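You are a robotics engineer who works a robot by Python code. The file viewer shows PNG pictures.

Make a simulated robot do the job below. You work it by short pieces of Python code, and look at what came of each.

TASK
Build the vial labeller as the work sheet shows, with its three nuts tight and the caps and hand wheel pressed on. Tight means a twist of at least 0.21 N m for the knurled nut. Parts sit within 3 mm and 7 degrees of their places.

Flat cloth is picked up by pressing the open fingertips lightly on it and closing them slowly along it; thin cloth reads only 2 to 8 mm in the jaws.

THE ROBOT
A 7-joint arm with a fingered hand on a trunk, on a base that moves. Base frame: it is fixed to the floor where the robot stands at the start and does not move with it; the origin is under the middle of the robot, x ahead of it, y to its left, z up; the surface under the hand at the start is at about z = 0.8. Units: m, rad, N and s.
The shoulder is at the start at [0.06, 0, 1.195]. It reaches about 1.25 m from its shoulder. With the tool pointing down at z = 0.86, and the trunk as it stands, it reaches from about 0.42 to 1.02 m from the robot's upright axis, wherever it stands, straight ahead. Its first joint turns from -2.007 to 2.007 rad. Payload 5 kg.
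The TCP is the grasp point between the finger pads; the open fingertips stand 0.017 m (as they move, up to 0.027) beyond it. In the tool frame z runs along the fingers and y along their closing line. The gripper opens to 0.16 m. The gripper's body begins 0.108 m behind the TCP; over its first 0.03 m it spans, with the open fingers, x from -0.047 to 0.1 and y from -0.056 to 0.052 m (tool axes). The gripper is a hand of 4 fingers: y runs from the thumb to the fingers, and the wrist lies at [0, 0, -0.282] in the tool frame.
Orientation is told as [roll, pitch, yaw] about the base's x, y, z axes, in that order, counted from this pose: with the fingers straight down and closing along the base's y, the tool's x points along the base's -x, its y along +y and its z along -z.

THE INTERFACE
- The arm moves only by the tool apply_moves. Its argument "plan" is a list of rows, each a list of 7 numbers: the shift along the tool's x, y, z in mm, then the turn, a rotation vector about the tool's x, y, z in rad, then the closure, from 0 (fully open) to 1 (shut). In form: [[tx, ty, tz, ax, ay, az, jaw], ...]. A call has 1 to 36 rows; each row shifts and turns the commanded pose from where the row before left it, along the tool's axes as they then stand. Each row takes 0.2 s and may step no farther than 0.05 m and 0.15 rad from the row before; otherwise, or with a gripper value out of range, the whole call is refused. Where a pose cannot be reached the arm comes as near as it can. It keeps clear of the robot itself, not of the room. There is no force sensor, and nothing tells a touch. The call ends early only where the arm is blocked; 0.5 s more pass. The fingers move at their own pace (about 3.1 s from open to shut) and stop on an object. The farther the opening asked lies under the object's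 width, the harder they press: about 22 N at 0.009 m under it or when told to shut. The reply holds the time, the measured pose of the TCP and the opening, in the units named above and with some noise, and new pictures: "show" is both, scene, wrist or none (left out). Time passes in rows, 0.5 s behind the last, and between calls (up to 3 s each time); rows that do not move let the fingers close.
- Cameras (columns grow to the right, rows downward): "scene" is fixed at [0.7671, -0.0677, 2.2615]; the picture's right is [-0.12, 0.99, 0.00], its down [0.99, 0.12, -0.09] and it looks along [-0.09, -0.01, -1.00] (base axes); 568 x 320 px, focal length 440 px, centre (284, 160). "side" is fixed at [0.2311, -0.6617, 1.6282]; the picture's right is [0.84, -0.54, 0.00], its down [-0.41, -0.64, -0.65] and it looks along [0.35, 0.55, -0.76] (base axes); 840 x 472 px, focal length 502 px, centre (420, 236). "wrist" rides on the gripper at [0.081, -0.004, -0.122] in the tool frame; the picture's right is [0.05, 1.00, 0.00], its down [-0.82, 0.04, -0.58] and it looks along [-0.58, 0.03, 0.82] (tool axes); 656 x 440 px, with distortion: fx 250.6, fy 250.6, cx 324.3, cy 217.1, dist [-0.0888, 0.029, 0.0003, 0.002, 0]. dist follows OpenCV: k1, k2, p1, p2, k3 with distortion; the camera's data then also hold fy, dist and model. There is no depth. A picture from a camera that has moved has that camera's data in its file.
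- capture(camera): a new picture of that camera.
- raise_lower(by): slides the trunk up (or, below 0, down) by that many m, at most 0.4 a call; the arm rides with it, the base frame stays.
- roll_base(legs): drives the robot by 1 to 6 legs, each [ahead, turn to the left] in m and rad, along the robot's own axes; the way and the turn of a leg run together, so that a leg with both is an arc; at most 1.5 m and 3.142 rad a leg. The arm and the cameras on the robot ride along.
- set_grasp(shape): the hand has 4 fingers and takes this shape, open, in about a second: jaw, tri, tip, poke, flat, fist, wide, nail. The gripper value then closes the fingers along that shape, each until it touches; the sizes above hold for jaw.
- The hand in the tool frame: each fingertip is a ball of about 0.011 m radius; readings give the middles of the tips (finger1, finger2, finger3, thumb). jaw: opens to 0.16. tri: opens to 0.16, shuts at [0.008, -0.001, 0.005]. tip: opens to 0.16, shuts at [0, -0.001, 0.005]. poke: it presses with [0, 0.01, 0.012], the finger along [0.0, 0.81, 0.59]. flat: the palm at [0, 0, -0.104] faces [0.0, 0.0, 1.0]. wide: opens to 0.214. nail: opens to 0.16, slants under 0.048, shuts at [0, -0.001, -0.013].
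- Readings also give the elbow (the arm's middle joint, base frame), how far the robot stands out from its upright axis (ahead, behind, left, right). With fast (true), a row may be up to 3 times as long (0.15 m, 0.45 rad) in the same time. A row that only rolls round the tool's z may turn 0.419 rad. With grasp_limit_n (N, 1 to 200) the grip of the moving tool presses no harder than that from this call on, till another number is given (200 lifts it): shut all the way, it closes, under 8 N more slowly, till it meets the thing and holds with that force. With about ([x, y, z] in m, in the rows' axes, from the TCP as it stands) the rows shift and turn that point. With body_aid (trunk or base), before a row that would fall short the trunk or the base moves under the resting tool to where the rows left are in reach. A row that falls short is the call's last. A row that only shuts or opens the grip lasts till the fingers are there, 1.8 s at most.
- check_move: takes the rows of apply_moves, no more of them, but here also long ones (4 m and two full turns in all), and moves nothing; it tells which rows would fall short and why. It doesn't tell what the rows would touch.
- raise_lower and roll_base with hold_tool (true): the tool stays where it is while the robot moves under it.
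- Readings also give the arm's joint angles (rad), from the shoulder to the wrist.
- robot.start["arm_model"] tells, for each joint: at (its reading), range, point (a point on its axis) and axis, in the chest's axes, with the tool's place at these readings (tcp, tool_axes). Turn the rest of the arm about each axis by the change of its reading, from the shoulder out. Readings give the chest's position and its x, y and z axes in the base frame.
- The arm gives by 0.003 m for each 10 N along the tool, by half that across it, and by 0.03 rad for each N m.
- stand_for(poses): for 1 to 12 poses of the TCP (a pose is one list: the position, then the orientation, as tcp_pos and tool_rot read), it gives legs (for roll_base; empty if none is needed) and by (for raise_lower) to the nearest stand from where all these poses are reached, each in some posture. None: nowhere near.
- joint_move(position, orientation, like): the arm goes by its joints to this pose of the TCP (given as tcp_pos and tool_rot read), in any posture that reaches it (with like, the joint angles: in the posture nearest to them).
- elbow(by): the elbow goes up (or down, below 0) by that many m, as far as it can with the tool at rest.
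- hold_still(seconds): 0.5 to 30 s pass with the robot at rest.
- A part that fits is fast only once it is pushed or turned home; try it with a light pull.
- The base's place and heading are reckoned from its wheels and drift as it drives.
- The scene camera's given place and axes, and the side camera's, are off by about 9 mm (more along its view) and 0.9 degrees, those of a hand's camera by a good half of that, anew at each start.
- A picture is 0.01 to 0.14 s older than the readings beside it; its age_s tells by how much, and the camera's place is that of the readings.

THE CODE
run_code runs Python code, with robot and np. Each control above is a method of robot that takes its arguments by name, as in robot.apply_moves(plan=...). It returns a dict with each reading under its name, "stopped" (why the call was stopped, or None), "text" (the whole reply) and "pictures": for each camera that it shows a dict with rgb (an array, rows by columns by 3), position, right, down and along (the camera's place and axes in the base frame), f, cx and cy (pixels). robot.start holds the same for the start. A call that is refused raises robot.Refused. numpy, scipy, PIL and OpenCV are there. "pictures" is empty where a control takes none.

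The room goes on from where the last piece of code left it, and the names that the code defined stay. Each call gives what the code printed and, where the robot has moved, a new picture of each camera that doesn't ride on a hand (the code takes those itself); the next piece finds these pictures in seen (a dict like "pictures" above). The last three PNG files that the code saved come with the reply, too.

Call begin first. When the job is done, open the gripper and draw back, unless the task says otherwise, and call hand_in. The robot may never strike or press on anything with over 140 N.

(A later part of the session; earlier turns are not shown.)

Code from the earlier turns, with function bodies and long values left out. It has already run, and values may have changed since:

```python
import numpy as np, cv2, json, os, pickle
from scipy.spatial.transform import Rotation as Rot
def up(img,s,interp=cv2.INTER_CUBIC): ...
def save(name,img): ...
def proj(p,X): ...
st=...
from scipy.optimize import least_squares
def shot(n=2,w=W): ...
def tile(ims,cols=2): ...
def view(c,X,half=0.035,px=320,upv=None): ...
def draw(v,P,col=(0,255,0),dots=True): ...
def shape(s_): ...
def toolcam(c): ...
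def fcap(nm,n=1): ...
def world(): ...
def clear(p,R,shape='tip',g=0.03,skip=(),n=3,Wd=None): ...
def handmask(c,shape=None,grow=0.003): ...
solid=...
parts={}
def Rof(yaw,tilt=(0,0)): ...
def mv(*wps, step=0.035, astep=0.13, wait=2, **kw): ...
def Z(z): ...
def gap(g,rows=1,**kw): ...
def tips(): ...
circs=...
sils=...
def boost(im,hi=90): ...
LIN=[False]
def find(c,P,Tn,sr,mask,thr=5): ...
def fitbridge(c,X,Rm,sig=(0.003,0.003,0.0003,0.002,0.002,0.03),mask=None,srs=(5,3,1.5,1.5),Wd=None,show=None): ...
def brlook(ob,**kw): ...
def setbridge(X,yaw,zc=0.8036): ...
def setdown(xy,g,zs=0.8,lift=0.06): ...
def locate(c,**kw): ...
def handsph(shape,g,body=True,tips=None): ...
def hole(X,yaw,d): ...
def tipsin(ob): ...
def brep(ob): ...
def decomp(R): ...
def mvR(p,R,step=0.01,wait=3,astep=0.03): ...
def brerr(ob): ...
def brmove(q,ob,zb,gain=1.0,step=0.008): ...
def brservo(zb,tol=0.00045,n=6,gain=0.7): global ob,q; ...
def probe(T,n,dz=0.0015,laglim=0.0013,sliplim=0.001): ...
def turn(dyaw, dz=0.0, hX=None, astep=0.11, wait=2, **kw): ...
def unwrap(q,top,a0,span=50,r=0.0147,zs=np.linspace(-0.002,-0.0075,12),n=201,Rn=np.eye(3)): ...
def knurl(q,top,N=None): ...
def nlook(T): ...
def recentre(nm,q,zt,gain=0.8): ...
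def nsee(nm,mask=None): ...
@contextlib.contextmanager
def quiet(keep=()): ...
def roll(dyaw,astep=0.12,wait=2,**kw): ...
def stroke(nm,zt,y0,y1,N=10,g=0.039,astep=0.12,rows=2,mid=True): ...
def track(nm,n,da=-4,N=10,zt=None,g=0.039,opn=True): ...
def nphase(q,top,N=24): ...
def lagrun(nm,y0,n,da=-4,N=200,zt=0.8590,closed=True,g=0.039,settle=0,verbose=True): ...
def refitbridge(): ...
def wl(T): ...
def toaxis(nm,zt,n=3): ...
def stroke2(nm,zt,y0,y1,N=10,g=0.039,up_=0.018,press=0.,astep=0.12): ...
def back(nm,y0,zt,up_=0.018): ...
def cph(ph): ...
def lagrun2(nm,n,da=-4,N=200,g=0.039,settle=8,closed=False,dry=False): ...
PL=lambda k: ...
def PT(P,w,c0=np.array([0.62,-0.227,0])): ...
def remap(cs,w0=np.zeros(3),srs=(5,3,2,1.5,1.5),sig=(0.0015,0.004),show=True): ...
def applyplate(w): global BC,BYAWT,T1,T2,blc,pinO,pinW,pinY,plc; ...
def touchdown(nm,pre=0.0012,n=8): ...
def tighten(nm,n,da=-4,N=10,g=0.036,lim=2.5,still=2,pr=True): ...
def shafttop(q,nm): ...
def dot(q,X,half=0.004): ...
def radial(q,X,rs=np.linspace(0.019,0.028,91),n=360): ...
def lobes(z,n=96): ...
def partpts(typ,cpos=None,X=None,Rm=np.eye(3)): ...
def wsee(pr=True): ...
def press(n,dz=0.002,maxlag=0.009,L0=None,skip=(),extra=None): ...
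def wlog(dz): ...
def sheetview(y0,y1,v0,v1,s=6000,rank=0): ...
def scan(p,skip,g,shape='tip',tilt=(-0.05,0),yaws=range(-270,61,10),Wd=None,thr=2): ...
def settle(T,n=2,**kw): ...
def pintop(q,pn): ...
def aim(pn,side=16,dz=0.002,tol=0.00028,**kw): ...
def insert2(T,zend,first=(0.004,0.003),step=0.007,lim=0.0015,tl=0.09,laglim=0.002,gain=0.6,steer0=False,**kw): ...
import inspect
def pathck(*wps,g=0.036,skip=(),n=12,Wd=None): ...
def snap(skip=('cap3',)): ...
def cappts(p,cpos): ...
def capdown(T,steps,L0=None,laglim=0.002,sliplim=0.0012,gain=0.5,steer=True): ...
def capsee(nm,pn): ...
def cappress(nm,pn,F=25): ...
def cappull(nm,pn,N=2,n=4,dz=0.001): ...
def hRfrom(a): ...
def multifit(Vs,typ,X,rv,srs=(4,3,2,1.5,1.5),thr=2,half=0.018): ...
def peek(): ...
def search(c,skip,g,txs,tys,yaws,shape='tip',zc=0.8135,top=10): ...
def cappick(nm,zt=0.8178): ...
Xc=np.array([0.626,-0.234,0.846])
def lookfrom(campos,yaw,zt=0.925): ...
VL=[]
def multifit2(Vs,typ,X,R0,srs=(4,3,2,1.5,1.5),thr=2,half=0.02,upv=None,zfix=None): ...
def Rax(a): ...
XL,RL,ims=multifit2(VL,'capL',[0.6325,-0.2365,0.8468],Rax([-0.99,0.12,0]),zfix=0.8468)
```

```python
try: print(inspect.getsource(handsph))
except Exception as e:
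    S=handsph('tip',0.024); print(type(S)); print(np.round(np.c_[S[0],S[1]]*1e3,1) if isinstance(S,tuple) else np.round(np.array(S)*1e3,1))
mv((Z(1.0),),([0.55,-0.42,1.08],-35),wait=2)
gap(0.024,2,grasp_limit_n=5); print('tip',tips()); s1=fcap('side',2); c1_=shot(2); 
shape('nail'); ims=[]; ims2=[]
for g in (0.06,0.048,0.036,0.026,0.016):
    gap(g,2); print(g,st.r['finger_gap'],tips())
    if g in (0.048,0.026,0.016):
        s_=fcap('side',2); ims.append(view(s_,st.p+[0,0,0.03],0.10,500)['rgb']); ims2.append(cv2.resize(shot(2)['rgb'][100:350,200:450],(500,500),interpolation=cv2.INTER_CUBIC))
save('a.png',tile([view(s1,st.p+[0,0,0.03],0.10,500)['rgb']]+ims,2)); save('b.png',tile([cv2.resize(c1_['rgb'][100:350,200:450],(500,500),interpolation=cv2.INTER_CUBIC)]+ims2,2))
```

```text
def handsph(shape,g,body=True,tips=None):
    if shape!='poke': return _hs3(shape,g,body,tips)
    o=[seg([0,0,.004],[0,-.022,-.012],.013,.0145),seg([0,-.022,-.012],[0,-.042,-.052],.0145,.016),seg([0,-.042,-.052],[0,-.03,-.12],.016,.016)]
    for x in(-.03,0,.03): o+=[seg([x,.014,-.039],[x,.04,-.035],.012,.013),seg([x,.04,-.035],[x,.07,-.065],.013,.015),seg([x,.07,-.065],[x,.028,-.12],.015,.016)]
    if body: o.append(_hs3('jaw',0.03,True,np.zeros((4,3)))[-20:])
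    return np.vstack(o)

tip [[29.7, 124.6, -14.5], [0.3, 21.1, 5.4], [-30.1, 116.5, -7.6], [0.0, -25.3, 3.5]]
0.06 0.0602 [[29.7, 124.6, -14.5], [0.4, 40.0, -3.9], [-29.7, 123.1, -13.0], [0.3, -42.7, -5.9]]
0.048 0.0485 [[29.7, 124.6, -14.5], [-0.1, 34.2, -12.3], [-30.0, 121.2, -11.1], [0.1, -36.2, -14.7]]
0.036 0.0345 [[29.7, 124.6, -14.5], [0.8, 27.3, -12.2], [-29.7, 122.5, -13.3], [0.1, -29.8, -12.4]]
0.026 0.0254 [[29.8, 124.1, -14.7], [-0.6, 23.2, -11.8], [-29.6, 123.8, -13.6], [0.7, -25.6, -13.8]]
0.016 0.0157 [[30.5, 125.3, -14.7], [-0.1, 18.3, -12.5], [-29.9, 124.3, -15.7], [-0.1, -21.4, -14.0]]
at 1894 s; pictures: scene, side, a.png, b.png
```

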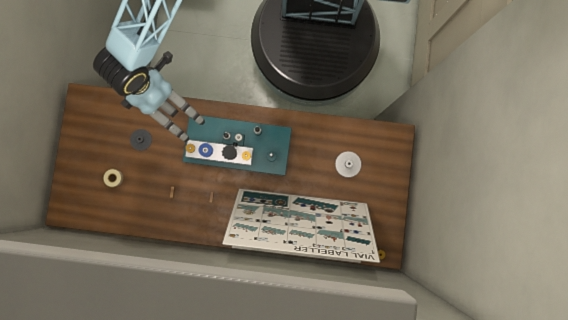

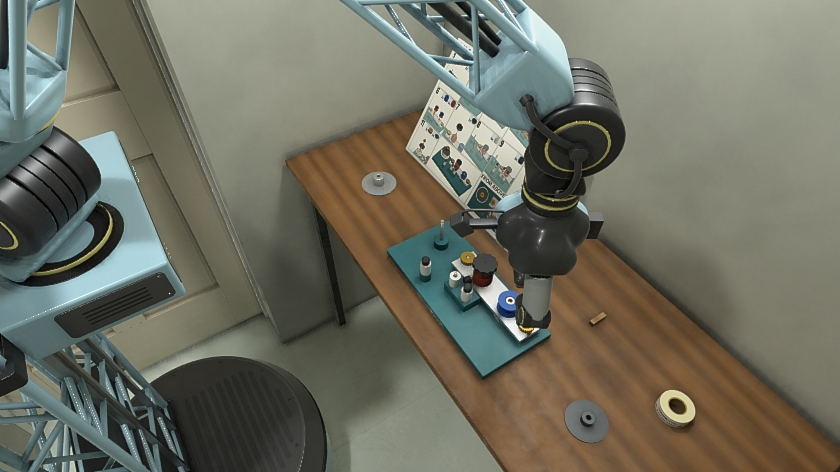

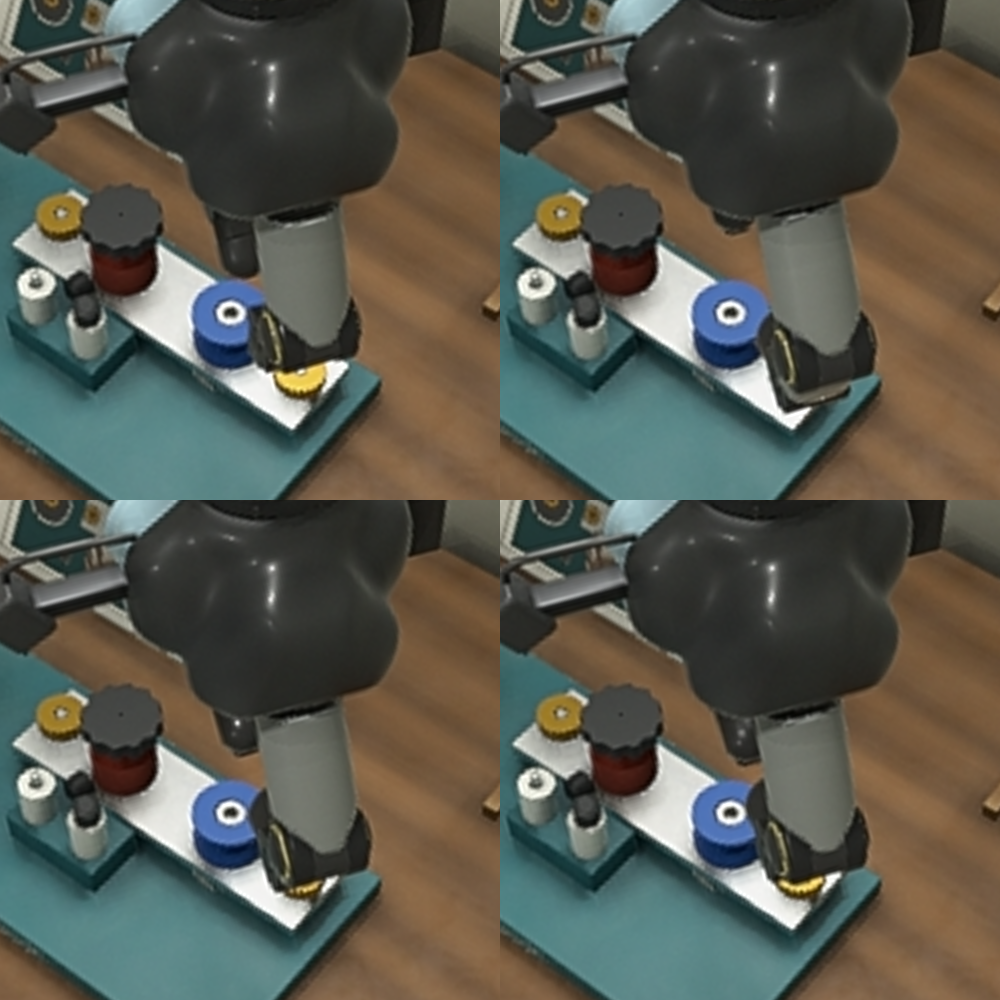

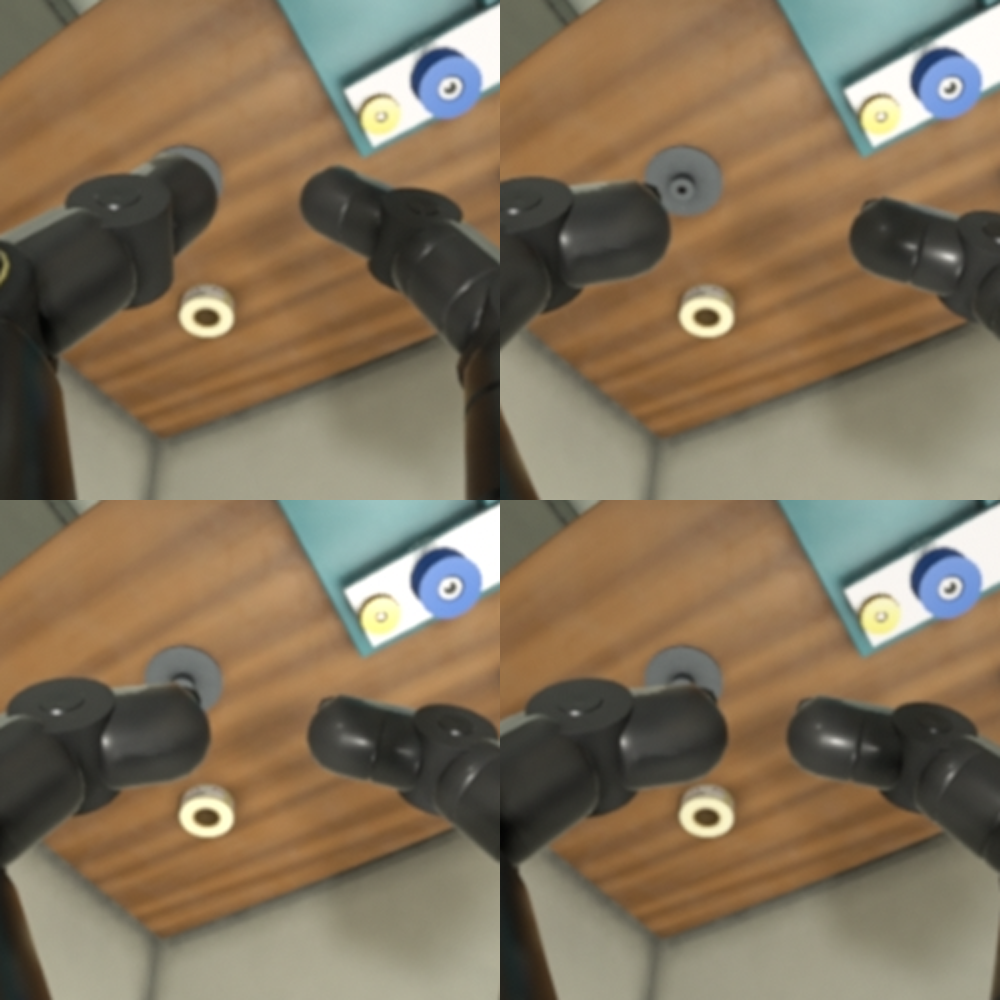

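```python
shape('tip'); gap(0.024,2)
S=handsph('tip',0.022); print(S.shape); print(np.round(S[:,:]*1e3,1).tolist())
```

```text
(132, 4)
[[0.0, 21.0, 6.0, 11.0], [0.0, 24.4, 1.6, 11.3], [0.0, 27.8, -2.8, 11.6], [0.0, 31.2, -7.2, 11.9], [0.0, 34.6, -11.6, 12.2], [0.0, 38.0, -16.0, 12.5], [0.0, 38.0, -16.0, 12.5], [0.0, 41.5, -23.4, 12.8], [0.0, 45.0, -30.8, 13.1], [0.0, 48.4, -38.2, 13.4], [0.0, 51.9, -45.6, 13.7], [0.0, 55.4, -53.0, 14.0], [0.0, 55.4, -53.0, 14.0], [0.0, 49.9, -66.4, 14.0], [0.0, 44.4, -79.8, 14.0], [0.0, 39.0, -93.2, 14.0], [0.0, 33.5, -106.6, 14.0], [0.0, 28.0, -120.0, 14.0], [30.0, 125.0, -14.0, 12.0], [30.0, 117.7, -21.8, 12.2], [30.0, 110.4, -29.5, 12.5], [30.0, 103.1, -37.3, 12.7], [30.0, 95.8, -45.1, 12.9], [30.0, 88.5, -52.8, 13.2], [30.0, 81.2, -60.6, 13.4], [30.0, 73.8, -68.4, 13.6], [30.0, 66.5, -76.2, 13.8], [30.0, 59.2, -83.9, 14.1], [30.0, 51.9, -91.7, 14.3], [30.0, 44.6, -99.5, 14.5], [30.0, 37.3, -107.2, 14.8], [30.0, 30.0, -115.0, 15.0], [30.0, 113.0, -5.0, 11.0], [30.0, 105.4, -16.0, 11.4], [30.0, 97.8, -27.0, 11.8], [30.0, 90.2, -38.0, 12.2], [30.0, 82.6, -49.0, 12.6], [30.0, 75.0, -60.0, 13.0], [-30.0, 125.0, -14.0, 12.0], [-30.0, 117.7, -21.8, 12.2], [-30.0, 110.4, -29.5, 12.5], [-30.0, 103.1, -37.3, 12.7], [-30.0, 95.8, -45.1, 12.9], [-30.0, 88.5, -52.8, 13.2], [-30.0, 81.2, -60.6, 13.4], [-30.0, 73.8, -68.4, 13.6], [-30.0, 66.5, -76.2, 13.8], [-30.0, 59.2, -83.9, 14.1], [-30.0, 51.9, -91.7, 14.3], [-30.0, 44.6, -99.5, 14.5], [-30.0, 37.3, -107.2, 14.8], [-30.0, 30.0, -115.0, 15.0], [-30.0, 113.0, -5.0, 11.0], [-30.0, 105.4, -16.0, 11.4], [-30.0, 97.8, -27.0, 11.8], [-30.0, 90.2, -38.0, 12.2], [-30.0, 82.6, -49.0, 12.6], [-30.0, 75.0, -60.0, 13.0], [0.0, -23.5, 4.0, 12.0], [0.0, -25.3, -1.2, 12.5], [0.0, -27.1, -6.4, 13.0], [0.0, -28.9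, -11.6, 13.5], [0.0, -30.7, -16.8, 14.0], [0.0, -32.5, -22.0, 14.5], [0.0, -32.5, -22.0, 14.5], [0.0, -38.1, -28.2, 14.8], [0.0, -43.7, -34.4, 15.1], [0.0, -49.3, -40.6, 15.4], [0.0, -54.9, -46.8, 15.7], [0.0, -60.5, -53.0, 16.0], [0.0, -60.5, -53.0, 16.0], [0.0, -54.4, -66.4, 16.0], [0.0, -48.3, -79.8, 16.0], [0.0, -42.2, -93.2, 16.0], [0.0, -36.1, -106.6, 16.0], [0.0, -30.0, -120.0, 16.0], [-25.0, -32.0, -125.0, 26.0], [-25.0, -32.0, -150.0, 26.0], [-25.0, -32.0, -175.0, 26.0], [-25.0, 32.0, -125.0, 26.0], [-25.0, 32.0, -150.0, 26.0], [-25.0, 32.0, -175.0, 26.0], [25.0, -32.0, -125.0, 26.0], [25.0, -32.0, -150.0, 26.0], [25.0, -32.0, -175.0, 26.0], [25.0, 32.0, -125.0, 26.0], [25.0, 32.0, -150.0, 26.0], [25.0, 32.0, -175.0, 26.0], [82.0, -5.0, -128.0, 22.0], [71.3, -3.3, -142.0, 19.7], [60.7, -1.7, -156.0, 17.3], [50.0, 0.0, -170.0, 15.0], [0.0, 0.0, -200.0, 45.0], [0.0, 0.0, -225.0, 45.0], [0.0, 0.0, -250.0, 45.0], [0.0, 0.0, -282.0, 70.0], [30.0, 93.0, 5.0, 11.5], [30.0, 88.2, -4.2, 11.8], [30.0, 83.3, -13.5, 12.0], [30.0, 78.5, -22.7, 12.3], [30.0, 73.6, -31.9, 12.6], [30.0, 68.8, -41.2, 12.8], [30.0, 63.9, -50.4, 13.1], [30.0, 59.1, -59.6, 13.4], [30.0, 54.2, -68.8, 13.7], [30.0, 49.4, -78.1, 13.9], [30.0, 44.5, -87.3, 14.2], [30.0, 39.7, -96.5, 14.5], [30.0, 34.8, -105.8, 14.7], [30.0, 30.0, -115.0, 15.0], [30.0, 93.0, 5.0, 11.5], [30.0, 99.7, 1.7, 11.5], [30.0, 106.3, -1.7, 11.5], [30.0, 113.0, -5.0, 11.5], [-30.0, 93.0, 5.0, 11.5], [-30.0, 88.2, -4.2, 11.8], [-30.0, 83.3, -13.5, 12.0], [-30.0, 78.5, -22.7, 12.3], [-30.0, 73.6, -31.9, 12.6], [-30.0, 68.8, -41.2, 12.8], [-30.0, 63.9, -50.4, 13.1], [-30.0, 59.1, -59.6, 13.4], [-30.0, 54.2, -68.8, 13.7], [-30.0, 49.4, -78.1, 13.9], [-30.0, 44.5, -87.3, 14.2], [-30.0, 39.7, -96.5, 14.5], [-30.0, 34.8, -105.8, 14.7],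 [-30.0, 30.0, -115.0, 15.0], [-30.0, 93.0, 5.0, 11.5], [-30.0, 99.7, 1.7, 11.5], [-30.0, 106.3, -1.7, 11.5], [-30.0, 113.0, -5.0, 11.5]]
at 1899 s; pictures: scene, side
```

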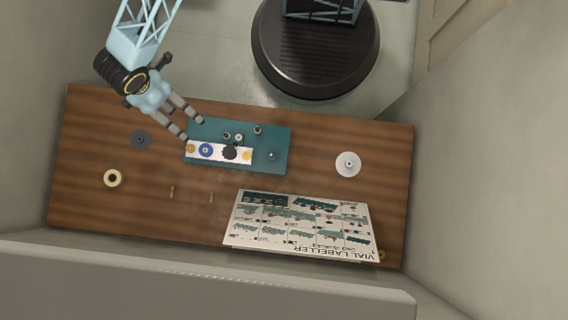

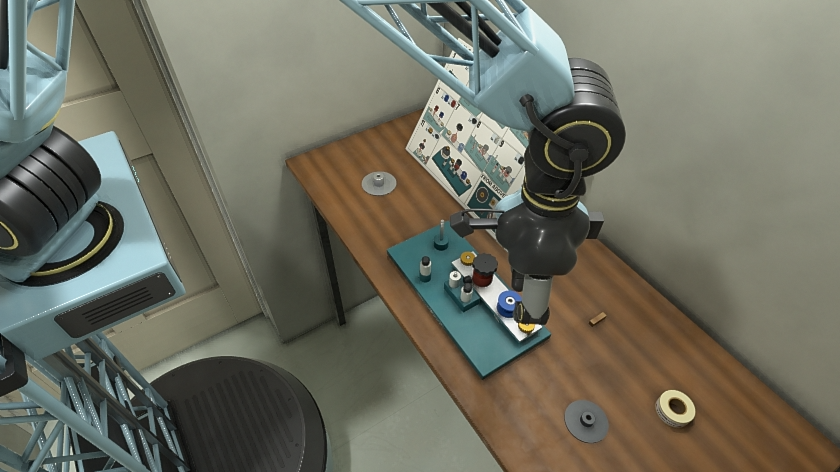

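```python
Wd=world(); WN={k:v for k,v in Wd.items() if k.split('.')[0] in ('rol2','rol3','cap3','cap1','rol1','red','wheel','blue','nut1','nut2','pinB','post','plate','bridge','block','ped1','ped2')}
GR={'fing':np.r_[0:18],'spareO':np.r_[18:32,38:52],'spareS':np.r_[32:38,52:58,96:132],'thumb':np.r_[58:76],'body':np.r_[76:96]}
def gclear(p,R,g,groups=GR,Wx=WN,skip=()):
    S=handsph('tip',g); P=p+S[:,:3]@R.T; D={k:f(P)-S[:,3] for k,f in Wx.items() if k not in skip}; o={}
    for gname,ix in groups.items():
        k=min(D,key=lambda k:D[k][ix].min()); o[gname]=(round(float(D[k][ix].min())*1e3,1),k)
    return o
ax=RL[:,2]; out=[]
for yw in list(range(-205,-164,3))+list(range(-25,16,3)):
    for ty in (-0.3,-0.2,-0.1,0,0.1,0.2,0.3):
        for s in (0.004,0.0055,0.007,0.0085):
            R_=Rof(np.radians(yw),(0,ty)); G=XL+s*ax; p_=np.r_[G[:2],0.8528]-R_@[0,-0.0005,0.005]
            o1=gclear(p_,R_,0.015,skip=('bridge','block')); o2=gclear(p_,R_,0.022,skip=('bridge','block'))
            m=min(min(o1[k][0],o2[k][0]) for k in ('fing','thumb','spareO','body')); out.append((m,yw,ty,s,o1,o2))
out.sort(key=lambda a:-a[0])
for r_ in out[:14]: print(r_[:4],{k:min(r_[4][k],r_[5][k]) for k in GR if k!='body'})
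print()
for r_ in [r for r in out if r[1]>-90][:4]: print(r_[:4],{k:min(r_[4][k],r_[5][k]) for k in GR if k!='body'})
```

```text
(0.1, -178, -0.1, 0.007) {'fing': (0.3, 'red.0'), 'spareO': (0.4, 'blue.0'), 'spareS': (-23.6, 'blue.0'), 'thumb': (0.1, 'rol3.0')}
(0.0, -178, 0, 0.007) {'fing': (0.2, 'red.0'), 'spareO': (2.3, 'blue.0'), 'spareS': (-23.9, 'blue.0'), 'thumb': (0.0, 'rol3.0')}
(-0.1, -187, -0.1, 0.004) {'fing': (-0.1, 'rol2.0'), 'spareO': (3.0, 'nut1.0'), 'spareS': (-22.1, 'blue.0'), 'thumb': (3.3, 'nut2.0')}
(-0.1, -184, -0.1, 0.0055) {'fing': (-0.1, 'rol2.0'), 'spareO': (1.9, 'blue.0'), 'spareS': (-22.1, 'blue.0'), 'thumb': (3.3, 'rol3.0')}
(-0.1, -181, -0.1, 0.007) {'fing': (-0.1, 'rol2.0'), 'spareO': (0.9, 'blue.0'), 'spareS': (-22.7, 'blue.0'), 'thumb': (1.0, 'rol3.0')}
(-0.2, -187, -0.2, 0.004) {'fing': (0.2, 'red.0'), 'spareO': (-0.2, 'nut1.0'), 'spareS': (-21.1, 'blue.0'), 'thumb': (2.8, 'nut2.0')}
(-0.2, -181, -0.1, 0.0055) {'fing': (-0.2, 'red.0'), 'spareO': (1.0, 'blue.0'), 'spareS': (-22.7, 'blue.0'), 'thumb': (2.4, 'rol3.0')}
(-0.3, -181, 0, 0.0055) {'fing': (-0.3, 'red.0'), 'spareO': (3.6, 'blue.0'), 'spareS': (-23.9, 'blue.0'), 'thumb': (2.3, 'rol3.0')}
(-0.6, -184, -0.2, 0.004) {'fing': (-0.6, 'red.0'), 'spareO': (-0.6, 'blue.0'), 'spareS': (-21.1, 'blue.0'), 'thumb': (3.8, 'nut2.0')}
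(-0.6, -184, -0.2, 0.0055) {'fing': (0.5, 'rol2.0'), 'spareO': (-0.6, 'blue.0'), 'spareS': (-21.1, 'blue.0'), 'thumb': (3.4, 'rol3.0')}
(-0.7, -184, -0.1, 0.004) {'fing': (-0.7, 'red.0'), 'spareO': (1.9, 'blue.0'), 'spareS': (-22.1, 'blue.0'), 'thumb': (4.3, 'nut2.0')}
(-0.8, -190, -0.2, 0.004) {'fing': (-0.8, 'rol2.0'), 'spareO': (0.3, 'nut1.0'), 'spareS': (-21.1, 'blue.0'), 'thumb': (2.0, 'nut2.0')}
(-0.8, -187, -0.2, 0.0055) {'fing': (-0.8, 'rol2.0'), 'spareO': (-0.2, 'nut1.0'), 'spareS': (-21.1, 'blue.0'), 'thumb': (4.0, 'nut2.0')}
(-0.8, -184, 0, 0.004) {'fing': (-0.8, 'red.0'), 'spareO': (4.6, 'blue.0'), 'spareS': (-23.9, 'blue.0'), 'thumb': (4.6, 'rol3.0')}

(-2.1, -4, -0.1, 0.004) {'fing': (5.1, 'rol3.0'), 'spareO': (-0.1, 'post'), 'spareS': (3.8, 'post'), 'thumb': (-2.1, 'rol2.0')}
(-2.1, -4, 0, 0.0055) {'fing': (3.6, 'rol3.0'), 'spareO': (1.2, 'post'), 'spareS': (3.5, 'post'), 'thumb': (-2.1, 'rol2.0')}
(-2.2, -7, 0, 0.004) {'fing': (3.4, 'nut2.0'), 'spareO': (9.0, 'post'), 'spareS': (10.9, 'post'), 'thumb': (-2.2, 'wheel.1')}
(-2.2, 8, -0.2, 0.007) {'fing': (-1.2, 'rol3.0'), 'spareO': (-0.7, 'post'), 'spareS': (-10.4, 'cap1.0'), 'thumb': (-2.2, 'red.0')}
at 1899 s; pictures: none, as the robot has not moved
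```

```python
gap(0.022,2); c=shot(4); print(tips()); tc=toolcam(c); TP=np.array(st.r['fingertips'])
def ray(uv):
    # direction in tool frame by inverting proj numerically
    f=lambda z:(proj(tc,np.array([[0.,z[0],z[1]]]))[0]-uv)
    z=least_squares(f,[0,0],x_scale=1e-3).x; d=np.array([0,z[0],z[1]])-tc['position']; return d/np.linalg.norm(d),z
im=cv2.resize(boost(c['rgb'],150)[150:290,200:460],None,fx=5,fy=5,interpolation=cv2.INTER_CUBIC)
for u in range(200,460,20): cv2.line(im,((u-200)*5+2,0),((u-200)*5+2,12),(255,0,0),1); cv2.putText(im,str(u),((u-200)*5,26),0,0.45,(255,0,0))
for v in range(160,290,20): cv2.line(im,(0,(v-150)*5+2),(12,(v-150)*5+2),(255,0,0),1); cv2.putText(im,str(v),(14,(v-150)*5+6),0,0.45,(255,0,0))
save('a.png',im); print(tc['position'])
```

```text
[[31.2, 120.9, -10.4], [-0.1, 21.2, 6.6], [-30.2, 124.1, -14.2], [-0.1, -23.6, 3.6]]
[ 0.0761 -0.0069 -0.1221]
at 1900 s; pictures: scene, side, a.png
```

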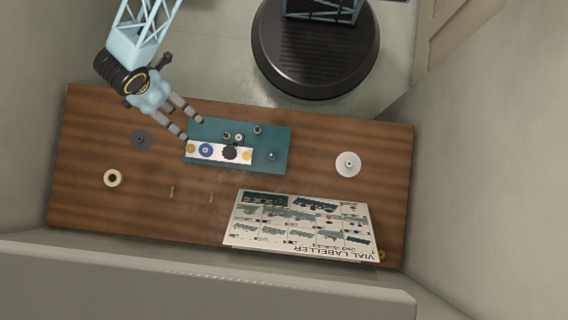

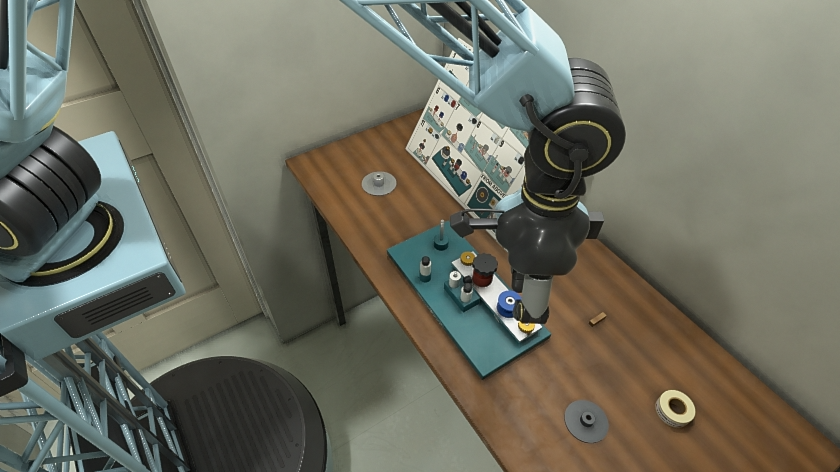

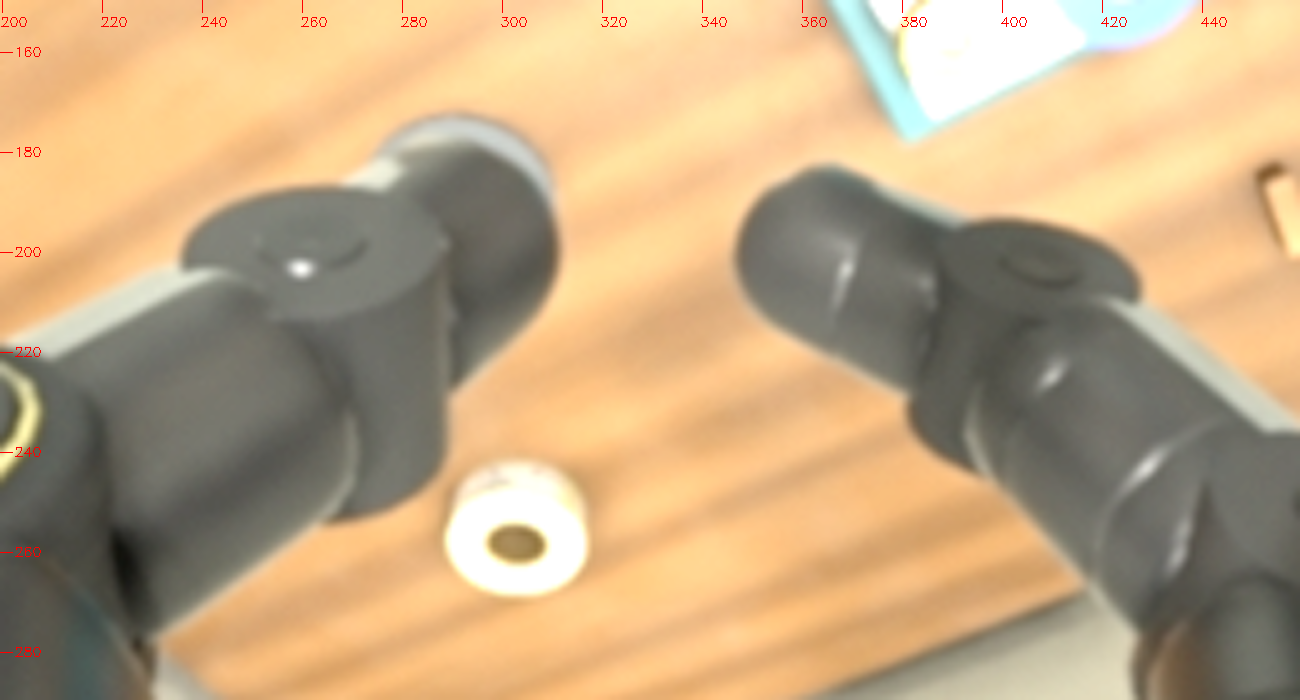

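```python
t_=np.linspace(0,2*np.pi,120)
def drum(z,sg): return np.c_[np.full(120,sg*z[0]),z[1]+z[3]*np.cos(t_),z[2]+z[3]*np.sin(t_)]
def fitdrum(obs,z0):
    def f(z):
        a=proj(tc,drum(z,1)); b=proj(tc,drum(z,-1))
        return np.array([a[:,0].min(),a[:,0].max(),a[:,1].min(),b[:,1].max()])-obs
    s=least_squares(f,z0,x_scale=1e-3); return s.x,s.fun
DT,r1=fitdrum(np.array([236,289,186.5,254]),[0.015,-0.035,-0.018,0.012]); DF,r2=fitdrum(np.array([387,428,193,245.5]),[0.012,0.038,-0.016,0.01]); print(DT*1e3,r1,DF*1e3,r2)
def hand2(g,sq=0.113):
    d=(g-0.022)/2; S=handsph('tip',g).copy(); S[58:64,3]=0.0128; S[64:70,3]=0.0135; S[0:6,3]=0.011; S[6:12,3]=0.0115
    a=np.linspace(0,2*np.pi,12,endpoint=False); L=[]
    for D,sg in ((DF,1),(DT,-1)):
        L.append(np.vstack([np.c_[np.full(12,x),D[1]+sg*d+(D[3]-0.001)*np.cos(a),D[2]+(D[3]-0.001)*np.sin(a),np.full(12,0.001)] for x in (D[0]-0.001,-D[0]+0.001)]))
    return {'fing':S[0:18],'fh':L[0],'thumb':S[58:76],'th':L[1],'spareO':S[np.r_[18:32,38:52]],'spareM':S[np.r_[32:38,52:58]],'spareS':S[96:132],'body':S[76:96]}
def gclear2(p,R,g,skip=('bridge','block'),extra=None):
    H=hand2(g); o={}
    if extra is not None: H['cap']=extra
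    ks=list(H); S=np.vstack([H[k] for k in ks]); P=p+S[:,:3]@R.T; names=[k for k in WN if k not in skip]; D=np.array([WN[k](P)-S[:,3] for k in names]); i=0
    for k in ks:
        d=D[:,i:i+len(H[k])].min(1); j=d.argmin(); o[k]=(round(float(d[j])*1e3,1),names[j]); i+=len(H[k])
    return o
out=[]
for yw in list(range(-202,-170,3))+list(range(-19,12,3)):
    for ty in (-0.2,-0.1,0,0.1,0.2):
        for s in (0.004,0.005,0.006,0.007,0.008):
            for dy in (0,-0.003,-0.006,-0.009):
                R_=Rof(np.radians(yw),(0,ty)); G=XL+s*ax+[0,dy,0]; p_=np.r_[G[:2],0.8528]-R_@[0,-0.0005,0.005]
                o1=gclear2(p_,R_,0.016); m=min(o1[k][0] for k in ('fing','fh','thumb','th','spareO','body')); out.append((m,yw,ty,s,dy,o1))
out.sort(key=lambda a:-a[0])
for sel in (lambda r:r[1]<-90 and r[4]==0,lambda r:r[1]<-90,lambda r:r[1]>-90):
    for r_ in [r for r in out if sel(r)][:6]: print(r_[:5],[(k,)+v for k,v in r_[5].items() if v[0]<4])
    print()
```

```text
[ 12.3472 -33.8373 -17.2879  12.7414] [-0.  0.  0.  0.] [ 10.054   39.8459 -11.1431  10.6054] [0. 0. 0. 0.]
(0.4, -184, -0.1, 0.005, 0) [('fing', 0.4, 'red.0'), ('fh', 2.3, 'rol2.0'), ('thumb', 3.2, 'rol3.0'), ('spareO', 1.9, 'blue.0'), ('spareM', -6.9, 'blue.0'), ('spareS', -22.1, 'blue.0')]
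(0.4, -181, -0.1, 0.006, 0) [('fing', 0.4, 'red.0'), ('fh', 2.8, 'rol2.0'), ('thumb', 1.3, 'rol3.0'), ('spareO', 1.0, 'blue.0'), ('spareM', -8.9, 'blue.0'), ('spareS', -22.7, 'blue.0')]
(0.4, -181, -0.1, 0.007, 0) [('fing', 0.7, 'rol2.0'), ('fh', 1.8, 'rol2.0'), ('thumb', 0.4, 'rol3.0'), ('spareO', 0.9, 'blue.0'), ('spareM', -8.9, 'blue.0'), ('spareS', -22.7, 'blue.0')]
(0.3, -190, -0.2, 0.004, 0) [('fing', 0.4, 'rol2.0'), ('fh', 0.7, 'rol2.0'), ('thumb', 3.7, 'nut2.0'), ('th', 3.6, 'wheel.1'), ('spareO', 0.3, 'nut1.0'), ('spareM', -8.6, 'blue.0'), ('spareS', -21.1, 'blue.0')]
(0.3, -187, -0.1, 0.004, 0) [('fing', 0.3, 'red.0'), ('fh', 1.5, 'rol2.0'), ('spareO', 3.0, 'nut1.0'), ('spareM', -5.9, 'blue.0'), ('spareS', -22.1, 'blue.0')]
(0.3, -184, -0.1, 0.006, 0) [('fing', 0.3, 'rol2.0'), ('fh', 1.3, 'rol2.0'), ('thumb', 2.3, 'rol3.0'), ('spareO', 1.9, 'blue.0'), ('spareM', -6.8, 'blue.0'), ('spareS', -22.1, 'blue.0')]

(1.6, -184, 0, 0.004, -0.006) [('fing', 1.6, 'rol2.0'), ('fh', 3.6, 'rol2.0'), ('thumb', 1.9, 'red.0'), ('th', 2.5, 'wheel.1'), ('spareM', -2.5, 'blue.0'), ('spareS', -21.4, 'blue.0')]
(1.2, -184, -0.1, 0.004, -0.006) [('fing', 1.8, 'red.0'), ('thumb', 1.8, 'red.0'), ('th', 1.2, 'wheel.1'), ('spareO', 3.0, 'nut1.0'), ('spareM', -5.5, 'blue.0'), ('spareS', -21.3, 'blue.0')]
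(1.2, -184, -0.1, 0.005, -0.003) [('fing', 1.2, 'rol2.0'), ('fh', 2.7, 'rol2.0'), ('thumb', 2.2, 'rol3.0'), ('spareO', 3.0, 'nut1.0'), ('spareM', -5.9, 'blue.0'), ('spareS', -22.1, 'blue.0')]
(1.0, -184, -0.1, 0.005, -0.006) [('fing', 1.0, 'rol2.0'), ('fh', 3.7, 'rol2.0'), ('thumb', 1.6, 'rol3.0'), ('th', 1.7, 'wheel.1'), ('spareO', 3.0, 'nut1.0'), ('spareM', -5.4, 'blue.0'), ('spareS', -21.1, 'blue.0')]
(1.0, -181, -0.1, 0.004, -0.006) [('fing', 1.0, 'red.0'), ('thumb', 1.6, 'rol3.0'), ('th', 2.3, 'wheel.1'), ('spareO', 3.0, 'nut1.0'), ('spareM', -5.8, 'blue.0'), ('spareS', -22.1, 'blue.0')]
(0.9, -187, -0.1, 0.004, -0.003) [('fing', 0.9, 'rol2.0'), ('fh', 2.2, 'rol2.0'), ('thumb', 3.0, 'red.0'), ('th', 2.6, 'wheel.1'), ('spareO', 3.0, 'nut1.0'), ('spareM', -5.6, 'blue.0'), ('spareS', -20.5, 'blue.0')]

(0.1, -4, 0.1, 0.004, -0.009) [('fing', 1.1, 'red.0'), ('thumb', 0.1, 'rol2.0'), ('th', 0.7, 'wheel.1')]
(0.1, -4, 0.2, 0.004, -0.009) [('fing', 1.1, 'red.0'), ('thumb', 0.1, 'wheel.1'), ('th', 1.6, 'wheel.1')]
(-0.0, -4, 0, 0.004, -0.009) [('fing', 1.0, 'red.0'), ('thumb', -0.0, 'rol2.0'), ('th', 1.1, 'rol2.0'), ('spareO', 3.9, 'post')]
(-0.3, -4, 0, 0.004, -0.006) [('fing', 2.8, 'red.0'), ('thumb', -0.2, 'rol2.0'), ('th', -0.3, 'wheel.1'), ('spareO', 3.1, 'post')]
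(-0.4, -4, 0.1, 0.004, -0.006) [('fing', 2.9, 'red.0'), ('thumb', -0.4, 'wheel.1'), ('th', 0.0, 'wheel.1')]
(-0.8, -7, 0.2, 0.004, -0.009) [('fing', 0.3, 'red.0'), ('thumb', -0.8, 'rol2.0'), ('th', 1.9, 'wheel.1')]
at 1900 s; pictures: none, as the robot has not moved
```

```python
def capsph(XL,ax): return np.array([np.r_[XL+s*ax,0.0075] for s in (0.005,0.0075)])
def planpath(yw,ty,pfin,g,held,dzs=np.r_[0:0.057:0.004],keys=('fing','fh','thumb','th','spareO','body')):
    R_=Rof(np.radians(yw),(0,ty)); H=hand2(g); S=np.vstack([H[k] for k in keys]); CS=capsph(XL,ax)
    if held is not None: S=np.vstack([S,np.c_[held,np.full(len(held),0.0075)]])
    B=S[:,:3]@R_.T; names=[k for k in WN if k not in ('bridge','block','plate')]
    dxs=np.r_[-0.010:0.0041:0.001]; dys=np.r_[-0.014:0.0141:0.002]; C=np.zeros((len(dzs),len(dxs),len(dys)))
    GX,GY=np.meshgrid(dxs,dys,indexing='ij')
    for i,dz in enumerate(dzs):
        P=(pfin+np.c_[GX.ravel(),GY.ravel(),np.full(GX.size,dz)])[:,None]+B[None]; Pf=P.reshape(-1,3)
        D=np.min([WN[k](Pf) for k in names],0)
        if held is None: D=np.minimum(D,np.min(np.linalg.norm(Pf[:,None]-CS[None,:,:3],axis=2),1)-0.0078)
        C[i]=(D.reshape(GX.size,-1)-S[:,3]).min(1).reshape(GX.shape)
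    cost=np.exp(-np.minimum(C,0.005)/0.001); J=np.full(C.shape,np.inf); i0=np.abs(dxs).argmin(); j0=np.abs(dys).argmin(); J[0,i0,j0]=0; BP={}
    for i in range(1,len(dzs)):
        for a in range(len(dxs)):
            for b in range(len(dys)):
                best_=(np.inf,)
                for a2 in range(max(0,a-2),min(len(dxs),a+3)):
                    for b2 in range(max(0,b-1),min(len(dys),b+2)):
                        v=J[i-1,a2,b2]+0.03*((a-a2)**2+(b-b2)**2)
                        if v<best_[0]: best_=(v,a2,b2)
                J[i,a,b]=best_[0]+cost[i,a,b]
                if np.isfinite(best_[0]): BP[i,a,b]=best_[1:]
    a,b=np.unravel_index(J[-1].argmin(),J[-1].shape); path=[]
    for i in range(len(dzs)-1,-1,-1):
        path.append((dxs[a],dys[b],dzs[i],C[i,a,b]))
        if i: a,b=BP[i,a,b]
    return np.array(path[::-1])
for yw,ty,s,dy in ((-5,0.05,0.0045,-0.006),(-5,0.15,0.0045,-0.006),(-5,0.0,0.005,-0.002),(-184,0,0.005,-0.002),(-184,-0.1,0.005,0)):
    R_=Rof(np.radians(yw),(0,ty)); G=XL+s*ax+[0,dy,0]; p_=np.r_[G[:2],0.8528]-R_@[0,-0.0005,0.005]
    held=(capsph(XL+[0,dy,0],ax)[:,:3]-p_)@R_
    print(yw,ty,s,dy,np.round(p_,4))
    for g,h in ((0.024-2*dy,None),(0.015,held)):
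        pa=planpath(yw,ty,p_,g,h); print('  g',g,np.round(pa[:,[0,1,3]]*1e3,1).T.tolist())
```

```text
-5 0.05 0.0045 -0.006 [ 0.6274 -0.2414  0.8578]
  g 0.036000000000000004 [[-0.0, 2.0, 3.0, 3.0, 3.0, 2.0, 1.0, 1.0, 1.0, 1.0, 1.0, 1.0, 1.0, 1.0, 1.0], [0.0, -2.0, -2.0, -2.0, -2.0, -2.0, -2.0, -2.0, -2.0, -2.0, -2.0, -2.0, -2.0, -2.0, -2.0], [-0.3, 2.3, 3.3, 3.3, 4.0, 4.7, 4.3, 4.1, 4.1, 4.1, 4.1, 4.6, 6.1, 8.3, 11.1]]
  g 0.015 [[-0.0, 1.0, 1.0, 1.0, -0.0, -1.0, -2.0, -3.0, -4.0, -5.0, -6.0, -7.0, -7.0, -7.0, -7.0], [0.0, -2.0, -4.0, -4.0, -4.0, -4.0, -2.0, -2.0, -2.0, -2.0, -2.0, -2.0, -2.0, -2.0, -2.0], [-0.7, -0.1, -0.5, -0.5, 0.2, 0.4, -0.0, -0.0, 1.1, 2.3, 3.2, 4.3, 4.7, 6.2, 8.7]]
-5 0.15 0.0045 -0.006 [ 0.6279 -0.2414  0.8577]
  g 0.036000000000000004 [[-0.0, 2.0, 3.0, 3.0, 3.0, 2.0, 1.0, 1.0, 1.0, 1.0, 1.0, 1.0, 1.0, 1.0, 1.0], [0.0, -2.0, -2.0, -2.0, -2.0, -2.0, -2.0, -2.0, -2.0, -2.0, -2.0, -2.0, -2.0, -2.0, -2.0], [-0.2, 2.4, 3.4, 3.4, 4.1, 4.4, 4.3, 4.1, 4.1, 4.1, 4.1, 4.7, 6.2, 8.4, 11.1]]
  g 0.015 [[-0.0, -0.0, -0.0, -0.0, -0.0, -2.0, -2.0, -3.0, -4.0, -5.0, -6.0, -7.0, -7.0, -7.0, -7.0], [0.0, -2.0, -4.0, -6.0, -4.0, -4.0, -4.0, -2.0, -2.0, -2.0, -2.0, -2.0, -2.0, -2.0, -2.0], [-0.9, -0.9, -0.6, -0.6, -0.2, 0.3, -0.1, 0.0, 1.1, 2.2, 3.2, 4.3, 4.7, 6.2, 8.7]]
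-5 0.0 0.005 -0.002 [ 0.6267 -0.2373  0.8578]
  g 0.028 [[-0.0, 2.0, 3.0, 4.0, 3.0, 2.0, 1.0, -0.0, -1.0, -2.0, -2.0, -2.0, -2.0, -2.0, -2.0], [0.0, -2.0, -4.0, -6.0, -6.0, -6.0, -6.0, -6.0, -6.0, -6.0, -6.0, -6.0, -6.0, -6.0, -6.0], [-2.0, 0.2, 1.4, 2.7, 2.5, 2.3, 1.9, 2.4, 3.1, 3.8, 3.8, 4.4, 5.9, 8.1, 10.9]]
  g 0.015 [[-0.0, -0.0, -0.0, 1.0, 1.0, -1.0, -2.0, -2.0, -4.0, -5.0, -6.0, -7.0, -7.0, -7.0, -7.0], [0.0, -2.0, -4.0, -6.0, -8.0, -8.0, -8.0, -6.0, -6.0, -6.0, -6.0, -6.0, -6.0, -6.0, -6.0], [-1.5, -1.3, -1.3, -0.3, 0.0, 0.6, -0.4, 0.1, 0.6, 2.3, 3.3, 4.3, 4.7, 6.2, 8.7]]
-184 0 0.005 -0.002 [ 0.6266 -0.2383  0.8578]
  g 0.028 [[-0.0, 2.0, 3.0, 3.0, 2.0, 1.0, -0.0, -1.0, -2.0, -3.0, -3.0, -3.0, -3.0, -3.0, -3.0], [0.0, -2.0, -4.0, -4.0, -4.0, -4.0, -4.0, -4.0, -4.0, -4.0, -4.0, -4.0, -4.0, -4.0, -4.0], [0.3, 2.5, 3.6, 3.6, 2.9, 3.3, 2.7, 2.6, 3.1, 4.3, 4.3, 4.8, 6.3, 8.5, 11.2]]
  g 0.015 [[-0.0, -0.0, -0.0, -0.0, -0.0, -2.0, -3.0, -4.0, -5.0, -6.0, -7.0, -7.0, -7.0, -7.0, -7.0], [0.0, 0.0, -2.0, -2.0, -2.0, -2.0, -2.0, -2.0, -2.0, -2.0, -2.0, -2.0, -2.0, -2.0, -2.0], [0.3, 0.5, 0.8, 1.2, 1.4, 1.6, 1.1, 1.0, 1.6, 3.0, 3.9, 4.5, 5.1, 6.6, 9.0]]
-184 -0.1 0.005 0 [ 0.6271 -0.2363  0.8578]
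  g 0.024 [[-0.0, 1.0, 2.0, 2.0, 2.0, -0.0, -1.0, -2.0, -2.0, -3.0, -4.0, -4.0, -4.0, -4.0, -4.0], [0.0, -2.0, -4.0, -6.0, -6.0, -6.0, -6.0, -6.0, -6.0, -6.0, -6.0, -6.0, -6.0, -6.0, -6.0], [0.8, 1.7, 2.2, 2.5, 2.4, 2.4, 2.4, 1.7, 2.4, 3.2, 4.1, 4.7, 6.1, 8.4, 11.1]]
  g 0.015 [[-0.0, -0.0, -0.0, -0.0, -1.0, -2.0, -3.0, -4.0, -5.0, -6.0, -7.0, -7.0, -7.0, -7.0, -7.0], [0.0, -2.0, -4.0, -4.0, -4.0, -4.0, -4.0, -4.0, -4.0, -4.0, -4.0, -4.0, -4.0, -4.0, -4.0], [0.2, 0.8, 1.1, 1.4, 0.9, 1.3, 1.3, 0.9, 1.5, 3.1, 4.0, 4.6, 5.1, 6.6, 9.0]]
at 1900 s; pictures: none, as the robot has not moved
```

```python
YW=-6; parts.pop('cap2',None)
def goto(p,step=0.004,n=2,tol=0.0005,off=None,skip=()):
    p=np.array(p,float)
    if off is None: off=st.off
    for i in range(n):
        mv((p-off,None,None,step),wait=3)
        with quiet(): q=locate(shot(),skip=skip)
        off=q['P']-st.p; e=q['P']-p
        if np.linalg.norm(e[:2])<tol and abs(e[2])<0.001: break
    print('  at',np.round(q['P'],4),'err',np.round(e*1e3,2),'true-cmd',np.round(off*1e3,2)); st.off=off; return q
gap(0.036,2,grasp_limit_n=3); st.off=np.array([0.0,-0.002,0.002])
wp=[([0.60,-0.30,0.99],YW,(0,0)),([0.628,-0.2434,0.94],)]; assert pathck(*wp)>5; mv(*wp,wait=1)
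ims=[]
for x_,z_ in ((0.6283,0.915),(0.6283,0.895),(0.6288,0.880),(0.630,0.868)):
    q=goto([x_,-0.2434,z_],step=0.005,n=3); print('   ',[(k,)+v for k,v in gclear2(q['P'],q['R'],0.036).items() if v[0]<6],tips()[1],tips()[3])
    ims.append(boost(view(q,[0.625,-0.24,0.856],0.045,500,upv=-q['R'][:,2])['rgb'],170))
save('a.png',tile(ims,2)); save('b.png',up(q['rgb'],2))
```

```text
leg [ 0.6  -0.3   0.99] -6 (82.9, 'wheel.1', np.float64(1.0))
  leg [ 0.628 -0.243  0.94 ] -6 (33.8, 'wheel.1', np.float64(1.0))
  at [ 0.6284 -0.2437  0.9154] err [ 0.09 -0.3   0.37] true-cmd [ 1.72 -2.86  3.07]
    [] [0.4, 28.8, 5.7] [0.0, -31.5, 3.9]
  at [ 0.6283 -0.243   0.8942] err [-0.02  0.37 -0.8 ] true-cmd [ 1.7  -2.49  2.27]
    [('fing', 3.9, 'wheel.1'), ('thumb', 4.3, 'wheel.1')] [0.4, 28.8, 5.7] [0.0, -31.5, 3.9]
  at [ 0.6285 -0.2435  0.8804] err [-0.29 -0.08  0.38] true-cmd [ 1.41 -2.56  2.65]
    [('fing', 4.7, 'wheel.1'), ('thumb', 4.1, 'cap3.0')] [0.4, 28.8, 5.7] [0.0, -31.5, 3.9]
  at [ 0.6298 -0.2437  0.8679] err [-0.21 -0.29 -0.06] true-cmd [ 1.2  -2.85  2.6 ]
    [('fing', 5.6, 'red.0'), ('thumb', 2.5, 'rol2.0')] [0.4, 28.8, 5.7] [0.0, -31.5, 3.9]
at 1910 s; pictures: scene, side, a.png, b.png
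```

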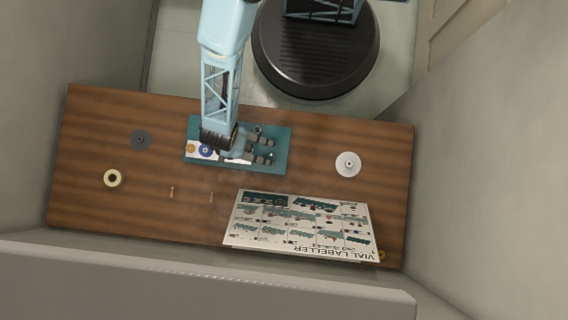

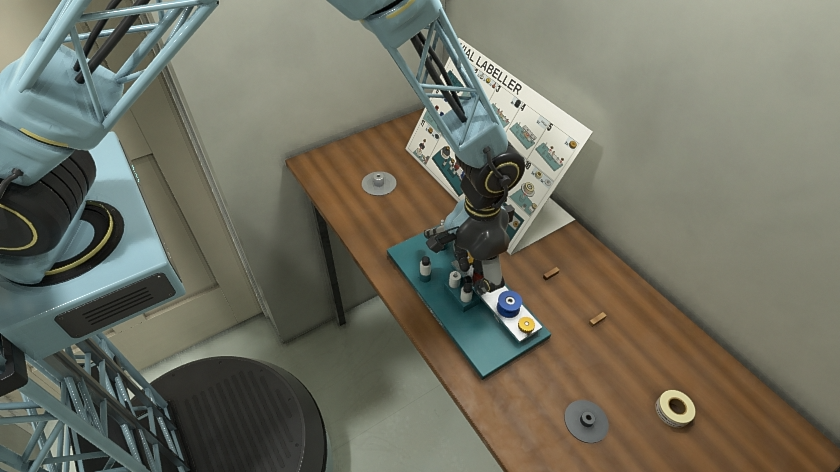

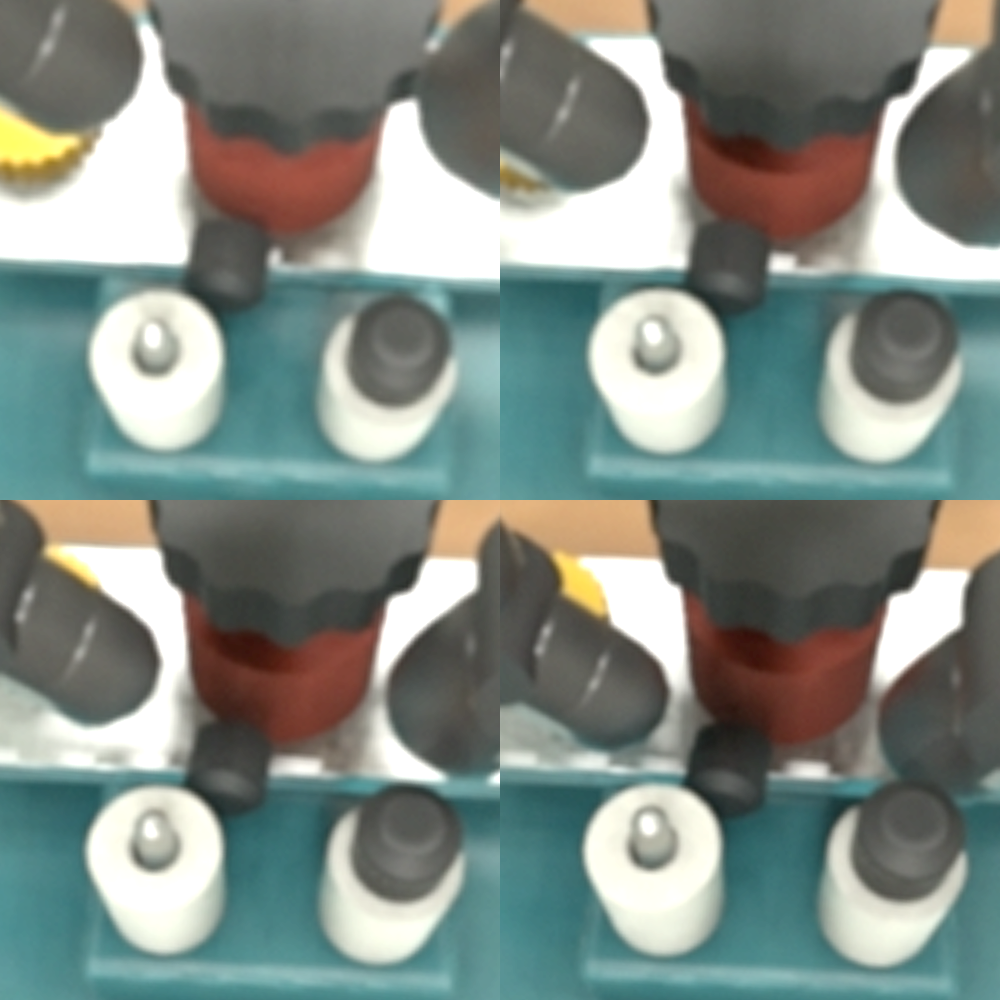

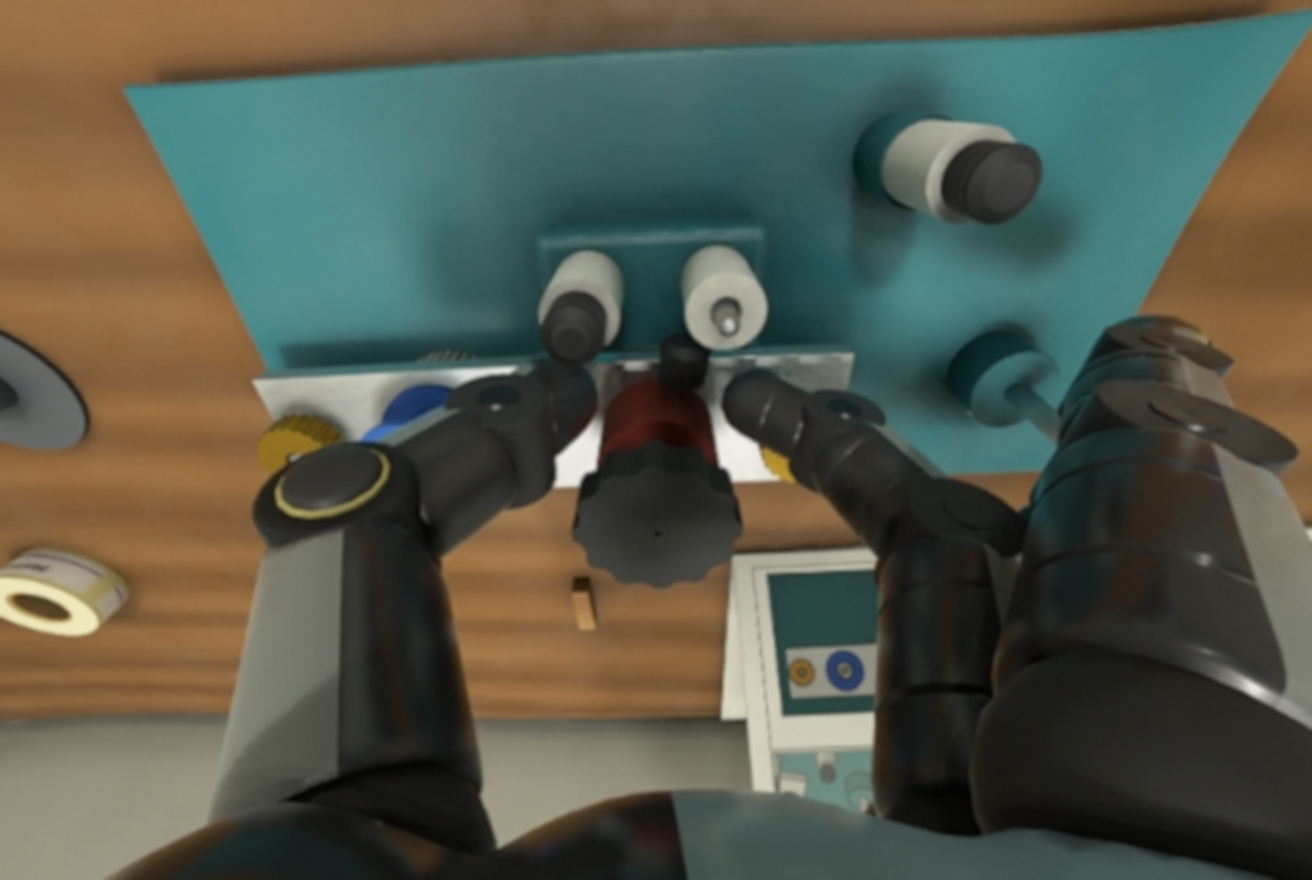

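```python
ims=[]
def pk(q,g):
    print('   ',[(k,)+v for k,v in gclear2(q['P'],q['R'],g).items() if v[0]<3],tips()[1],tips()[3],st.r['finger_gap'])
    ims.append(boost(view(q,[0.625,-0.242,0.852],0.032,500,upv=-q['R'][:,2])['rgb'],170))
mv((st.p,-4.5),wait=0)
q=goto([0.6292,-0.2432,0.8580],step=0.003,n=3); pk(q,0.036)
gap(0.028,2); q=goto([0.6282,-0.2432,0.8578],step=0.003,n=2); pk(q,0.028)
gap(0.022,2); q=goto([0.6274,-0.2430,0.8576],step=0.003,n=2); pk(q,0.022)
save('a.png',tile(ims,3))
```

```text
at [ 0.6294 -0.2428  0.858 ] err [0.22 0.4  0.05] true-cmd [ 1.65 -2.    2.57]
    [('thumb', 2.5, 'rol2.0')] [-0.1, 28.1, 6.0] [0.0, -31.5, 3.9] 0.037
  at [ 0.6282 -0.2431  0.8579] err [-0.03  0.11  0.14] true-cmd [ 0.68 -2.49  3.22]
    [('thumb', 0.5, 'rol2.0')] [-0.6, 24.1, 6.1] [0.1, -27.0, 3.8] 0.0288
  at [ 0.6276 -0.2434  0.8582] err [ 0.16 -0.43  0.64] true-cmd [ 1.56 -2.52  4.33]
    [('thumb', -0.4, 'rol2.0'), ('th', 1.5, 'rol2.0')] [0.1, 21.0, 6.2] [0.2, -23.2, 3.2] 0.0218
at 1919 s; pictures: scene, side, a.png
```

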